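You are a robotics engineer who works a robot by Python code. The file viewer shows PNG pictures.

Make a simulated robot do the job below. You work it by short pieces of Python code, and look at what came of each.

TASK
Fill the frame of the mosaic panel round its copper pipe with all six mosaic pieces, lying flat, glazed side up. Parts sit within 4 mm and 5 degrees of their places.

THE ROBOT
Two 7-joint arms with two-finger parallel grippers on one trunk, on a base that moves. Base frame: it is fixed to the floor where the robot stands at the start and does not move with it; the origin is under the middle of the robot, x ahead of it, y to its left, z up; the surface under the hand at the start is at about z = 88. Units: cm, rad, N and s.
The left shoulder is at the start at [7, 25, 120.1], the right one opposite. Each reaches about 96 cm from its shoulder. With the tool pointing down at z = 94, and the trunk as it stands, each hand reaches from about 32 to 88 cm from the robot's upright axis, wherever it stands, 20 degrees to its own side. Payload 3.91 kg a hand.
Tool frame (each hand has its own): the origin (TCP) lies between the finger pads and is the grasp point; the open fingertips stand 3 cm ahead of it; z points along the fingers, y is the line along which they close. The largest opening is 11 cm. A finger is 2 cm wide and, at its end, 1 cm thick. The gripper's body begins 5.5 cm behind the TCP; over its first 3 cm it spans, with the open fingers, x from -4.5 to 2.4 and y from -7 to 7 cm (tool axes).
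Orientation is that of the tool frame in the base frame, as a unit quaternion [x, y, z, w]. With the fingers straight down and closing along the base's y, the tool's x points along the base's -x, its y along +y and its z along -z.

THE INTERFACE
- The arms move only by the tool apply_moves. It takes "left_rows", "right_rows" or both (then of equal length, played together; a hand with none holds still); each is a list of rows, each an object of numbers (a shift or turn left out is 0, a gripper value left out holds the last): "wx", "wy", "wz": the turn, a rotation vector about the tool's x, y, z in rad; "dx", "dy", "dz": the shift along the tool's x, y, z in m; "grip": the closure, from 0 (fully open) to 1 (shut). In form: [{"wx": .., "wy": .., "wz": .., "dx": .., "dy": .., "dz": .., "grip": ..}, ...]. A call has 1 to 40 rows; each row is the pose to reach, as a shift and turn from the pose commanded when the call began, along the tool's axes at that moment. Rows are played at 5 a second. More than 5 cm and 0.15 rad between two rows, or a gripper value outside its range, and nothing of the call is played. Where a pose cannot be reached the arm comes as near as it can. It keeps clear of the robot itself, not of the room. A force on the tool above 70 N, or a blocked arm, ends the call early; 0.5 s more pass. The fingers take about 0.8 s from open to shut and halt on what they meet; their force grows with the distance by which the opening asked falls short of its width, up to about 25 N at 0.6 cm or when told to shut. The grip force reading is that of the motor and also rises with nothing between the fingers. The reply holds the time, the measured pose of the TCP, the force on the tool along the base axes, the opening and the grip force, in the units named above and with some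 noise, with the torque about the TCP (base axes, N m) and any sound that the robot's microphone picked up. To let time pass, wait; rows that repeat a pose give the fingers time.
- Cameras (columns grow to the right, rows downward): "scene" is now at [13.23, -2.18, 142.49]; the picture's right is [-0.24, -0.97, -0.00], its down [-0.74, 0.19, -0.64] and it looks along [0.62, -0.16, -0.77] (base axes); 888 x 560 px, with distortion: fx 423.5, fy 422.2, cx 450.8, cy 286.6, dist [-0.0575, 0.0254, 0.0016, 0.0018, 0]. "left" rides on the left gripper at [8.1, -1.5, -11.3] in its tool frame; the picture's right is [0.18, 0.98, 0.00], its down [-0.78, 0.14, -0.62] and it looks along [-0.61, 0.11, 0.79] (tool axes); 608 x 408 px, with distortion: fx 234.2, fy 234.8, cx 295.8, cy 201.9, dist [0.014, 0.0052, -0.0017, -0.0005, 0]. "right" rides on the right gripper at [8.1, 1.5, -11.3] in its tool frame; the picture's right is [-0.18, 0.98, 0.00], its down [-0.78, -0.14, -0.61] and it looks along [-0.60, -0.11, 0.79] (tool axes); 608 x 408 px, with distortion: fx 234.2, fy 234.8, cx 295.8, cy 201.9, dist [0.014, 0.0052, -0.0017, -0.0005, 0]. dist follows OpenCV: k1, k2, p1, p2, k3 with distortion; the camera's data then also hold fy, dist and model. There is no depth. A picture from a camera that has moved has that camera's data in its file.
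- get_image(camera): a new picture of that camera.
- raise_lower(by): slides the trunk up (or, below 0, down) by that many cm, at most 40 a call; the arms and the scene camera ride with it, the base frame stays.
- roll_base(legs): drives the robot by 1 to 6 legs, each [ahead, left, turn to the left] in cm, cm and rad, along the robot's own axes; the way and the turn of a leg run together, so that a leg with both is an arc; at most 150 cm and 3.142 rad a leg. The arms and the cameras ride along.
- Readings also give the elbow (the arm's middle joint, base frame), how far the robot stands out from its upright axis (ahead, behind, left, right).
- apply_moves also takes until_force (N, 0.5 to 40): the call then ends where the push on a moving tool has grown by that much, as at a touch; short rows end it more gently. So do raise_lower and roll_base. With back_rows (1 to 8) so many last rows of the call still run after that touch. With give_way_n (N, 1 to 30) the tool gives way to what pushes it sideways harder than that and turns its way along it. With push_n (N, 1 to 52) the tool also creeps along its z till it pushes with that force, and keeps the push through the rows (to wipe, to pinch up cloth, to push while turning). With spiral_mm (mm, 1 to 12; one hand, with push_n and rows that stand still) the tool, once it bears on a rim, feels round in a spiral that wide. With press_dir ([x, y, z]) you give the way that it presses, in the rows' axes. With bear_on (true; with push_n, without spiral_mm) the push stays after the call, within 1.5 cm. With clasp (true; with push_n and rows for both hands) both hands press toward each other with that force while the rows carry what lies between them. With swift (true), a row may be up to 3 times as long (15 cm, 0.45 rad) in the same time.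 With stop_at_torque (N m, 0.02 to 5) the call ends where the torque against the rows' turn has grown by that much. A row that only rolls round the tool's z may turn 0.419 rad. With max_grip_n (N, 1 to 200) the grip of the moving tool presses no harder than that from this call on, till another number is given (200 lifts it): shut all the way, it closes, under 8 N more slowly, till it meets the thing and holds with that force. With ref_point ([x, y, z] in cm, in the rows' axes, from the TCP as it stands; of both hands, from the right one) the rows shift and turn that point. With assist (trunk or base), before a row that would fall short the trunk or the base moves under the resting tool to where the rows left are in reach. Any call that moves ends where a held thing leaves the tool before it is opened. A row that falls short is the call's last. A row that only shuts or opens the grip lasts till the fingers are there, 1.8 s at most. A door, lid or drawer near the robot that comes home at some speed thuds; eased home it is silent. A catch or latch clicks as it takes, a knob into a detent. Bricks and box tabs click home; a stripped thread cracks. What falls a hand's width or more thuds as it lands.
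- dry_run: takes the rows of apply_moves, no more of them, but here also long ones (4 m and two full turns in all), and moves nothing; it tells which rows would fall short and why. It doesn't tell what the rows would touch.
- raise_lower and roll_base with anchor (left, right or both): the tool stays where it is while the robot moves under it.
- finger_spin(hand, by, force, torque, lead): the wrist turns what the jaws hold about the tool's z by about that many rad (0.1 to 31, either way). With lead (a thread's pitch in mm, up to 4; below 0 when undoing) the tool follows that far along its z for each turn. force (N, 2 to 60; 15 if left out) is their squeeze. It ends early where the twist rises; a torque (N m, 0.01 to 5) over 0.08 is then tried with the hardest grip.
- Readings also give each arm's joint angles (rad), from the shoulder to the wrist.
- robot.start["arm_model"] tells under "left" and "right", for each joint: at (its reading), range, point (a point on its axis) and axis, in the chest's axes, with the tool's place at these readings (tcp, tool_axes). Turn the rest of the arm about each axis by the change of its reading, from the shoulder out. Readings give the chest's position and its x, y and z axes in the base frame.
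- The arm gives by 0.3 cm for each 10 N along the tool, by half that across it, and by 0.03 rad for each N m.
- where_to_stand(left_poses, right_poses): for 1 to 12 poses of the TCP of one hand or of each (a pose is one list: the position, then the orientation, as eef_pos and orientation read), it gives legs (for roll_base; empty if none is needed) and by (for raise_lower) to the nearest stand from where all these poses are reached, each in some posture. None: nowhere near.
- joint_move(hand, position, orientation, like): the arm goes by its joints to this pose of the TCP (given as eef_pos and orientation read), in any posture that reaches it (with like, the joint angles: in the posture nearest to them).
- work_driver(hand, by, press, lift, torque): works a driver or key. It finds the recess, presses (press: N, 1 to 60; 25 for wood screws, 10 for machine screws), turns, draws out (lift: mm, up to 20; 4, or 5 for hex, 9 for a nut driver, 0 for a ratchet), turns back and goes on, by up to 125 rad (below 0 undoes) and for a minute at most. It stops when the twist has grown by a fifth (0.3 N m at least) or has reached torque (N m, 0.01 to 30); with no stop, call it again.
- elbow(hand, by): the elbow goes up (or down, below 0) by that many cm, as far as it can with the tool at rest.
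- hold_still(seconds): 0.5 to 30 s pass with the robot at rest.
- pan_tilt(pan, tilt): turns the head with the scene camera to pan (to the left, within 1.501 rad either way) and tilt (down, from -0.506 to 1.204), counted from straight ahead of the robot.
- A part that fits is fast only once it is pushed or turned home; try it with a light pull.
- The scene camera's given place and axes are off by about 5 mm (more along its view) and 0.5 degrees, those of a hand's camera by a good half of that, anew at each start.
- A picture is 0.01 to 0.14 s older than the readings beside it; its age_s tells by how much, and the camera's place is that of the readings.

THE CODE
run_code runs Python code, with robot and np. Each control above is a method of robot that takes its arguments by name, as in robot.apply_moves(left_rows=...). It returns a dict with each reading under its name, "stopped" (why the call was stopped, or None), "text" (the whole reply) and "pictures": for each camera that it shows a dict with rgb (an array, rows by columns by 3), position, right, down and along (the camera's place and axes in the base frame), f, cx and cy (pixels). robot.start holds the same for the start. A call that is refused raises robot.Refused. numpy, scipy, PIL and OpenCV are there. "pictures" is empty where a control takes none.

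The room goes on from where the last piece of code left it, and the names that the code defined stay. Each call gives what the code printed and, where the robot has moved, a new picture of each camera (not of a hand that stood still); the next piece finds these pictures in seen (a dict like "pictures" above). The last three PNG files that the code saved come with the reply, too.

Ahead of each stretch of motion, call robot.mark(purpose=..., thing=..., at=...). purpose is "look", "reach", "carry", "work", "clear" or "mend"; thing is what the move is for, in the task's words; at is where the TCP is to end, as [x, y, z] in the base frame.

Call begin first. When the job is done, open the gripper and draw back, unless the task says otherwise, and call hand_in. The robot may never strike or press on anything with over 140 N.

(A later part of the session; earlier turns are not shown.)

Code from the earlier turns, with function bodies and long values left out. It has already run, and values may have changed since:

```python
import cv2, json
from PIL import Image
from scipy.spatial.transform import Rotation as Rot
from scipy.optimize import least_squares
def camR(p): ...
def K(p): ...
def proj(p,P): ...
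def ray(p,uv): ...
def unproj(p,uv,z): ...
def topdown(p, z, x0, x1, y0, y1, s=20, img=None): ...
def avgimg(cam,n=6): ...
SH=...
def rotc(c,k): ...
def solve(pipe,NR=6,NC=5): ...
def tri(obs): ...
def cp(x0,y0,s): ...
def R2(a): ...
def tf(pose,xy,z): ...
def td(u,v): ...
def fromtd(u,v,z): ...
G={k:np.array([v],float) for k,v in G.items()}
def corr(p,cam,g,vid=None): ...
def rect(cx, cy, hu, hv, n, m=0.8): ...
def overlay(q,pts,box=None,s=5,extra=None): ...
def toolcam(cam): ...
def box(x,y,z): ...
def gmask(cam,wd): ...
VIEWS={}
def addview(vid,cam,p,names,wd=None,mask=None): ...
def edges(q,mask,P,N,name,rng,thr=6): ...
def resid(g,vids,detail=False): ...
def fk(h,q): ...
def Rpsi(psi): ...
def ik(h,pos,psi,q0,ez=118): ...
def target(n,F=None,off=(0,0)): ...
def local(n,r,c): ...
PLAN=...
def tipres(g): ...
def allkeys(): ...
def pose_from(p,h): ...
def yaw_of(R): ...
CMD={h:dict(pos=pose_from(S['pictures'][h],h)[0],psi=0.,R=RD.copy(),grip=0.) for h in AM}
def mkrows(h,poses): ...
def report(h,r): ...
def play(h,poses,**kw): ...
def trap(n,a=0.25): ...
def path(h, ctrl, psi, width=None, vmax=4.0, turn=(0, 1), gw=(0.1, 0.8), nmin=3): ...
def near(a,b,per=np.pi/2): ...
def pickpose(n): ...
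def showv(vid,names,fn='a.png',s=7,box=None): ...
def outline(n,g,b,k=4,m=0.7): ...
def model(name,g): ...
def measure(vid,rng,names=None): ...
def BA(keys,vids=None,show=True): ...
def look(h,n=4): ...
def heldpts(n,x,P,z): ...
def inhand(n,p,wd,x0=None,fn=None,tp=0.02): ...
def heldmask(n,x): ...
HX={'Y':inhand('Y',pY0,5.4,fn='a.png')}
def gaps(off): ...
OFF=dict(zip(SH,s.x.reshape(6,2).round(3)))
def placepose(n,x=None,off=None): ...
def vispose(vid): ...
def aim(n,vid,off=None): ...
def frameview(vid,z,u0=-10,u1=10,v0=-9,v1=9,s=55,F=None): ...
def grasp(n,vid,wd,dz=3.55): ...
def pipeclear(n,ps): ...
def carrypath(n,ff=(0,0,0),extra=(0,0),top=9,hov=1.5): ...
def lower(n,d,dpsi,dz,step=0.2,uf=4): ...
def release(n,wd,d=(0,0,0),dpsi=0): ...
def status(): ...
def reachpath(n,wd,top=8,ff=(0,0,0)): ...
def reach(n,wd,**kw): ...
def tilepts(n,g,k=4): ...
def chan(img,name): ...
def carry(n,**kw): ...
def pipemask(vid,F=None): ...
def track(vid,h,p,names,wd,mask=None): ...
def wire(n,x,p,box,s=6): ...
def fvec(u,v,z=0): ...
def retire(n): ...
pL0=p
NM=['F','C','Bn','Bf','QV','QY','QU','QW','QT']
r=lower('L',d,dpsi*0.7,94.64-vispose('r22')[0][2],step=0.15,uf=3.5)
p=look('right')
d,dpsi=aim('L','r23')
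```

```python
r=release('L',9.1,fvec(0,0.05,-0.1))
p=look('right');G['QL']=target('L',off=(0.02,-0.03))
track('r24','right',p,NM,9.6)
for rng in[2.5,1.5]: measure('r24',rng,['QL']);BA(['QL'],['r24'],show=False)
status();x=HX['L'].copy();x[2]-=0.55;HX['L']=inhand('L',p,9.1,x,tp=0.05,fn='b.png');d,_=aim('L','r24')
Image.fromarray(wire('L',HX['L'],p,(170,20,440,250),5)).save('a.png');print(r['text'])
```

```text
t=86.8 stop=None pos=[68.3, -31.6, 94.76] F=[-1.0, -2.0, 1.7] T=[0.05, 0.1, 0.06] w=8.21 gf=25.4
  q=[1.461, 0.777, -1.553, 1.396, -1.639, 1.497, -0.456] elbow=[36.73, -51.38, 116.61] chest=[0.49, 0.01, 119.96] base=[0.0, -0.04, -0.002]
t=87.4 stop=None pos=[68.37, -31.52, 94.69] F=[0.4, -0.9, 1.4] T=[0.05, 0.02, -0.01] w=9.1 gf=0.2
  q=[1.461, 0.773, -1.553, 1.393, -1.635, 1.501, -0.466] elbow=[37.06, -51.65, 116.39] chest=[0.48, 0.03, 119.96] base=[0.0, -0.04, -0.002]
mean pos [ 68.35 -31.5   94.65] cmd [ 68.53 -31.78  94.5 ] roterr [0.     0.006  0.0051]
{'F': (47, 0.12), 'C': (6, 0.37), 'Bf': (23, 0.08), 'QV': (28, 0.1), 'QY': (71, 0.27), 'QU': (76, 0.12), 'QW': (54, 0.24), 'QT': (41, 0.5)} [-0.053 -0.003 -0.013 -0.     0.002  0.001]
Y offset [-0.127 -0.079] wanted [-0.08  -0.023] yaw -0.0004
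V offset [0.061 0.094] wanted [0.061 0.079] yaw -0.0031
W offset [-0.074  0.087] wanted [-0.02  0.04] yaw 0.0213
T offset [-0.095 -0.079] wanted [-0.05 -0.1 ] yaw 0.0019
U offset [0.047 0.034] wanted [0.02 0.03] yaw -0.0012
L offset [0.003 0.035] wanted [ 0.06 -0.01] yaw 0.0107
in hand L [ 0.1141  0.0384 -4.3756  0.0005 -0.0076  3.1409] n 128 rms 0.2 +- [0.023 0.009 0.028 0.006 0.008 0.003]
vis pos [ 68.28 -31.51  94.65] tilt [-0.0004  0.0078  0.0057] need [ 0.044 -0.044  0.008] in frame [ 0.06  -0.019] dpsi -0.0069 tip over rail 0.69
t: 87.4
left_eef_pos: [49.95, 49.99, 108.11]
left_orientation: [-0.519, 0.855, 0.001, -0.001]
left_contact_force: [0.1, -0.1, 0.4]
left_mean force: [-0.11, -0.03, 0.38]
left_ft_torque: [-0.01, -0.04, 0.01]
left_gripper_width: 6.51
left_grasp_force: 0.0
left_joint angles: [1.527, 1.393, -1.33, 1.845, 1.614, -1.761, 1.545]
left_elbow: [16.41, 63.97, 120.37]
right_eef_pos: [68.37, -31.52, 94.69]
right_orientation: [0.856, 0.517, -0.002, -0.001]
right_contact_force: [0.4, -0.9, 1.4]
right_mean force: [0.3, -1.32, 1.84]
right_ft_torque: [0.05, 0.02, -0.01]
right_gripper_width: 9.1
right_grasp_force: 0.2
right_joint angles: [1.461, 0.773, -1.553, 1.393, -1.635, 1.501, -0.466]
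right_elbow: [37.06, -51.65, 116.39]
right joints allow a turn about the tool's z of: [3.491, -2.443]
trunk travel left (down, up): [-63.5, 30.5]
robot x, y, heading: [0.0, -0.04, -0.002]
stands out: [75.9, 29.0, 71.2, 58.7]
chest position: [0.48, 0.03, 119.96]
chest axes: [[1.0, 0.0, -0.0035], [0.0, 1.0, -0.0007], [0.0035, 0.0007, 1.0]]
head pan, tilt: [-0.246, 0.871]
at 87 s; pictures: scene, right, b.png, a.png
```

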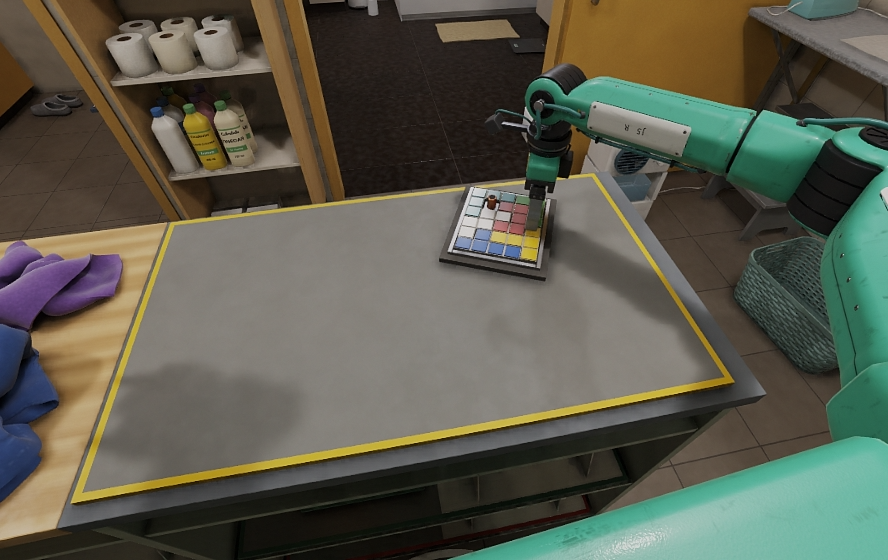

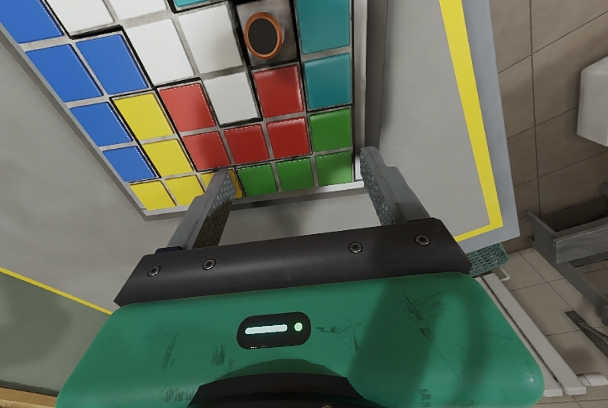

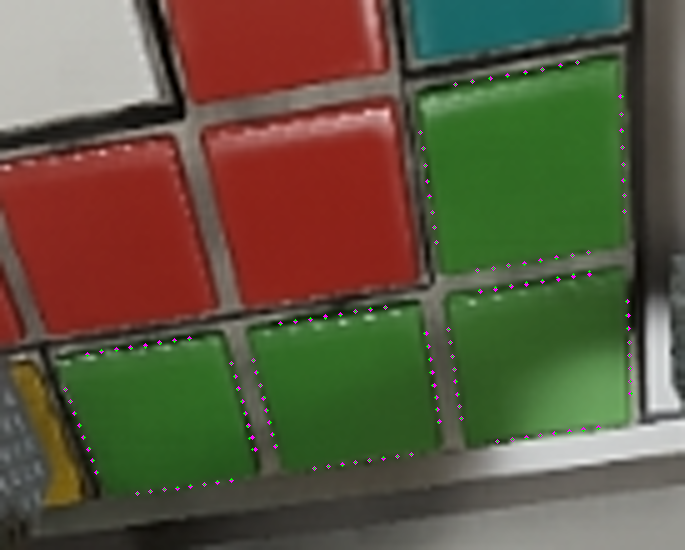

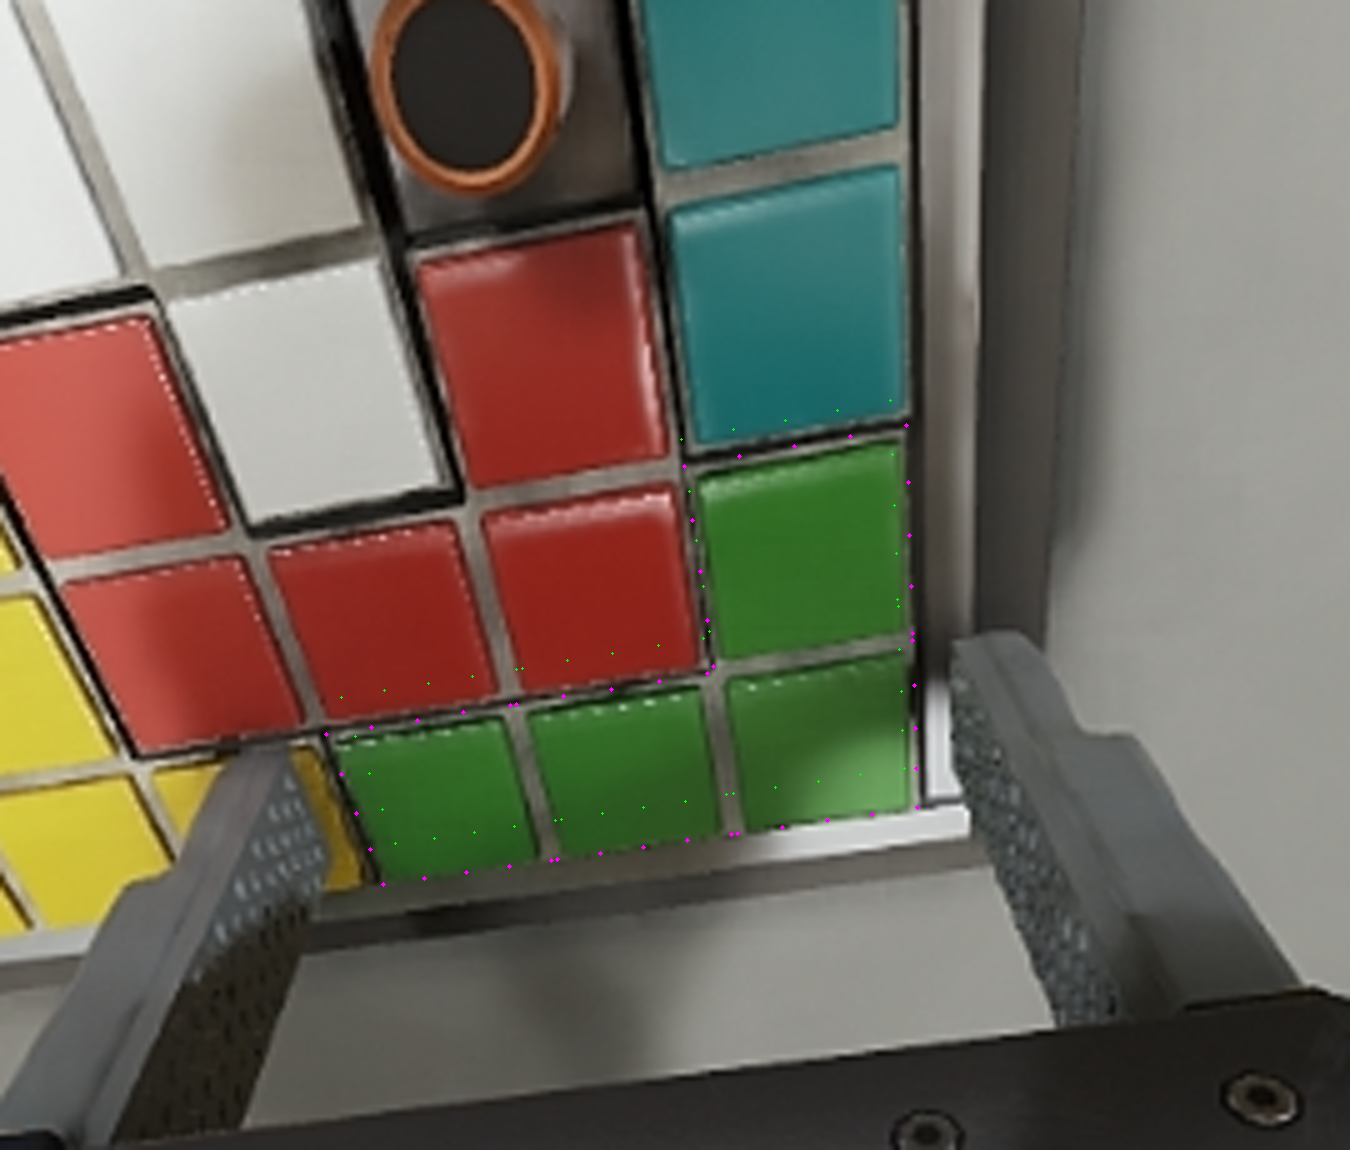

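```python
c=CMD['right']['pos'];e=np.array([60,-22,113.])
ps=path('right',[c+[0,0,6],c+[0,0,12],e],CMD['right']['psi'],11,vmax=3.5,gw=(0.4,0.9))
dr=robot.dry_run(right_rows=mkrows('right',ps))['text'];print(len(ps),dr);assert dr.startswith('every row')
robot.mark(purpose='clear',thing='mosaic panel',at=e.tolist())
r=play('right',ps)
p=look('right',6)
for n in SH: retire(n)
track('r25','right',p,['F','C','Bn','Bf','tape']+['Q'+n for n in SH],11)
ps_=avgimg('scene',6)
for rng in [2,1.5]:
    measure('r25',rng);BA(['v_r25']+['Q'+n for n in SH],['r25'],show=False)
status()
q=corr(p,'right',G,'r25')
for n in SH:
    idx,uv,nn=VIEWS['r25']['obs']['Q'+n];P=model('Q'+n,G)[0][idx];m=P.mean(0)
    s=least_squares(lambda x:np.sum((proj(q,(P-m)@Rot.from_rotvec(x[3:]).as_matrix().T+m+x[:3])-uv)*nn,1)/.4,np.zeros(6),loss='soft_l1');print(n,len(idx),'height, tilt',s.x[2].round(2),np.degrees(s.x[3:5]).round(1))
Image.fromarray(frameview('r25',G['zt'][0]+G['hb'][0]+G['h'][0],-11,11,-10,10,45)[0]).save('a.png')
Image.fromarray(cv2.resize(ps_['rgb'][170:290,425:575],None,fx=7,fy=7,interpolation=cv2.INTER_CUBIC)).save('b.png')
```

```text
9 every row is in reach
t=89.7 stop=None pos=[59.69, -21.85, 113.02] F=[-0.3, -0.1, 0.9] T=[0.01, 0.01, 0.01] w=10.9 gf=0.1
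  q=[1.709, 0.745, -1.445, 1.703, -1.445, 1.775, -0.112] elbow=[37.62, -50.76, 124.65] chest=[0.49, 0.05, 120.01] base=[0.0, -0.04, -0.002]
mean pos [ 59.76 -21.75 113.06] cmd [ 60. -22. 113.] roterr [-0.0053 -0.0004  0.0058]
{'F': (109, 0.21), 'C': (9, 0.19), 'Bf': (27, 0.1), 'tape': (43, 0.09), 'QY': (77, 0.21), 'QV': (67, 0.11), 'QW': (74, 0.3), 'QT': (58, 0.59), 'QU': (70, 0.21), 'QL': (64, 0.2)} [ 0.001 -0.004 -0.014 -0.    -0.    -0.001]
Y offset [-0.1  -0.06] wanted [-0.08  -0.023] yaw 0.0077
V offset [0.066 0.095] wanted [0.061 0.079] yaw -0.0022
W offset [-0.048  0.071] wanted [-0.02  0.04] yaw 0.0212
T offset [0.026 0.049] wanted [-0.05 -0.1 ] yaw -0.0103
U offset [0.075 0.062] wanted [0.02 0.03] yaw -0.0098
L offset [0.011 0.063] wanted [ 0.06 -0.01] yaw 0.0068
Y 75 height, tilt 0.01 [-3.7 -0.4]
V 67 height, tilt -0.05 [0.1 0.5]
W 73 height, tilt 0.74 [3.3 3.3]
T 60 height, tilt 0.11 [-3.4  3.8]
U 71 height, tilt 0.39 [0.1 1.8]
L 64 height, tilt -0.21 [-2.   0.4]
at 90 s; pictures: scene, right, a.png, b.png
```

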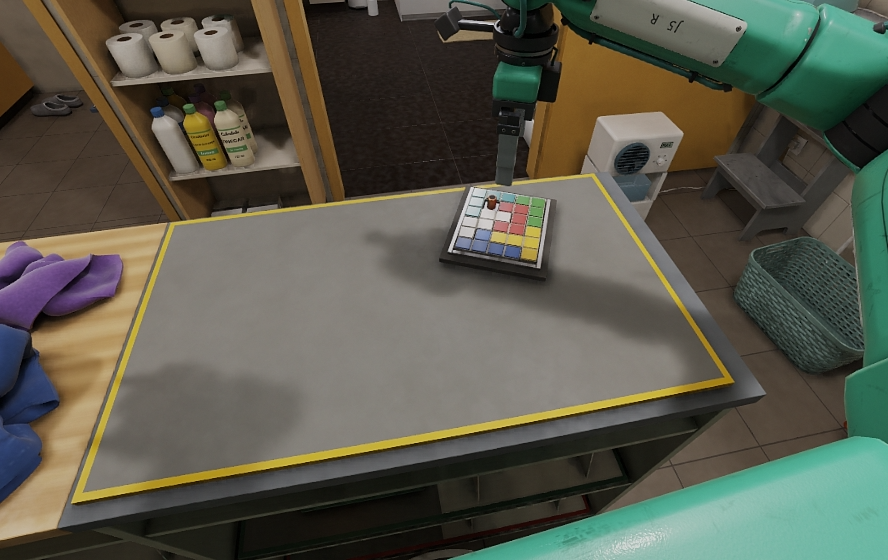

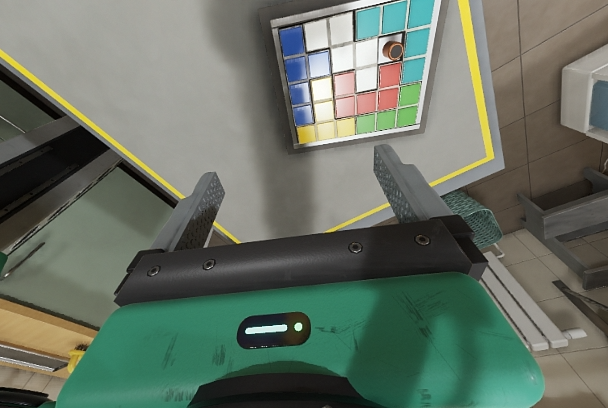

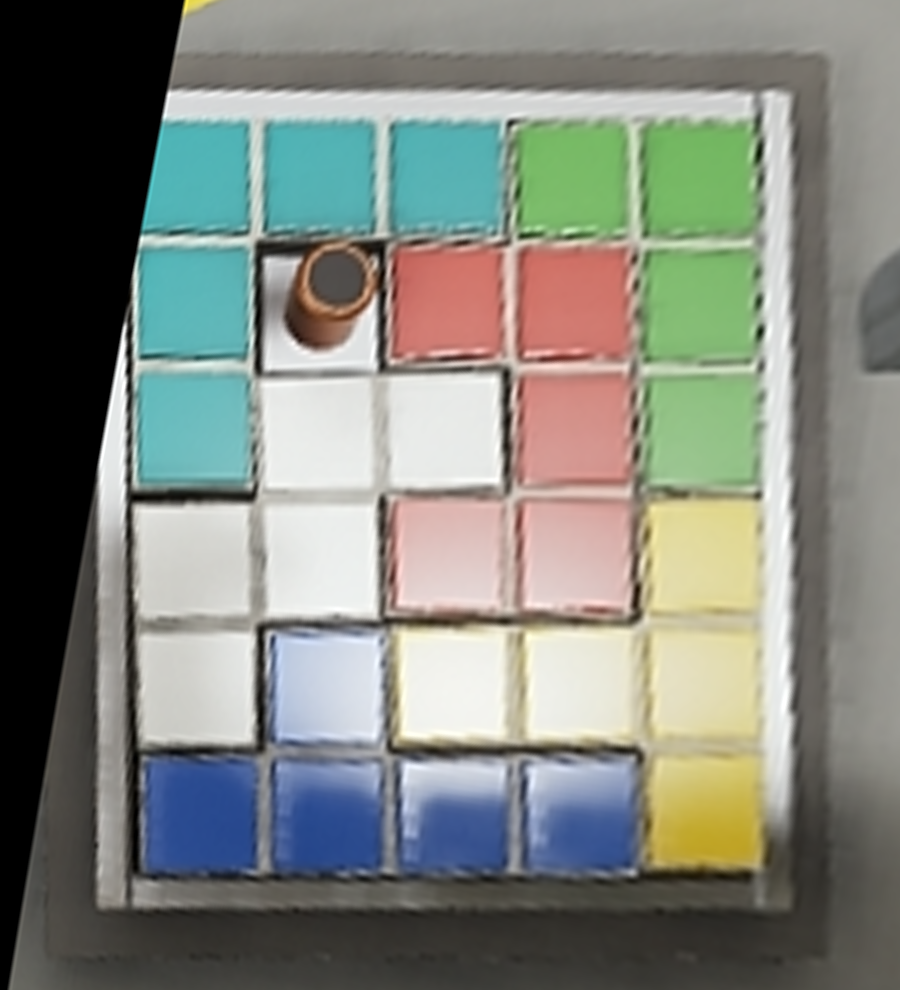

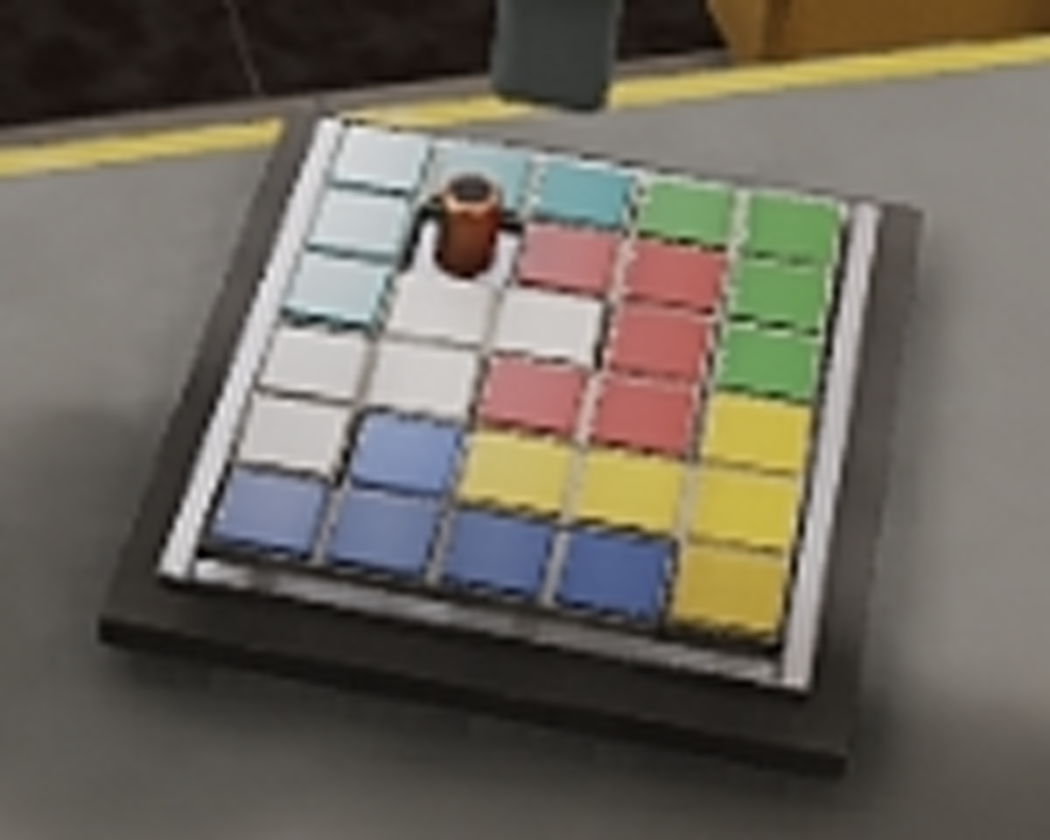

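```python
addview('s3','scene',ps_,['F','Bn','Bf','tape'])
for rng in[3,1.5]: measure('s3',rng);BA(['v_s3'],['s3'],show=False)
measure('s3',1.5,['Q'+n for n in SH])
for n in SH:
    P=model('Q'+n,G)[0];m=P.mean(0)
    def f(x):
        o=[]
        for vid in['r25','s3']:
            v=VIEWS[vid];idx,uv,nn=v['obs']['Q'+n]
            o.append(np.sum((proj(corr(v['p'],v['cam'],G,vid),(P[idx]-m)@Rot.from_rotvec(x[3:]).as_matrix().T+m+x[:3])-uv)*nn,1)/.4)
        return np.concatenate(o)
    s=least_squares(f,np.zeros(6),loss='soft_l1');print(n,len(s.fun),'shift',s.x[:3].round(2),'tilt',np.degrees(s.x[3:5]).round(1))
```

```text
Y 154 shift [-0.   -0.01  0.01] tilt [-1.4 -1.1]
V 105 shift [ 0.01 -0.01 -0.03] tilt [ 0.2 -1.5]
W 153 shift [-0.01  0.02  0.08] tilt [-0.1 -0.2]
T 140 shift [-0.02 -0.06 -0.08] tilt [-2.3  0.9]
U 151 shift [-0.01 -0.01  0.01] tilt [-1.   0.4]
L 128 shift [ 0.01 -0.01 -0.01] tilt [-1.3  1.2]
at 90 s; pictures: none, as the robot has not moved
```

Request:
hand_in()

```text
Handed in.
```

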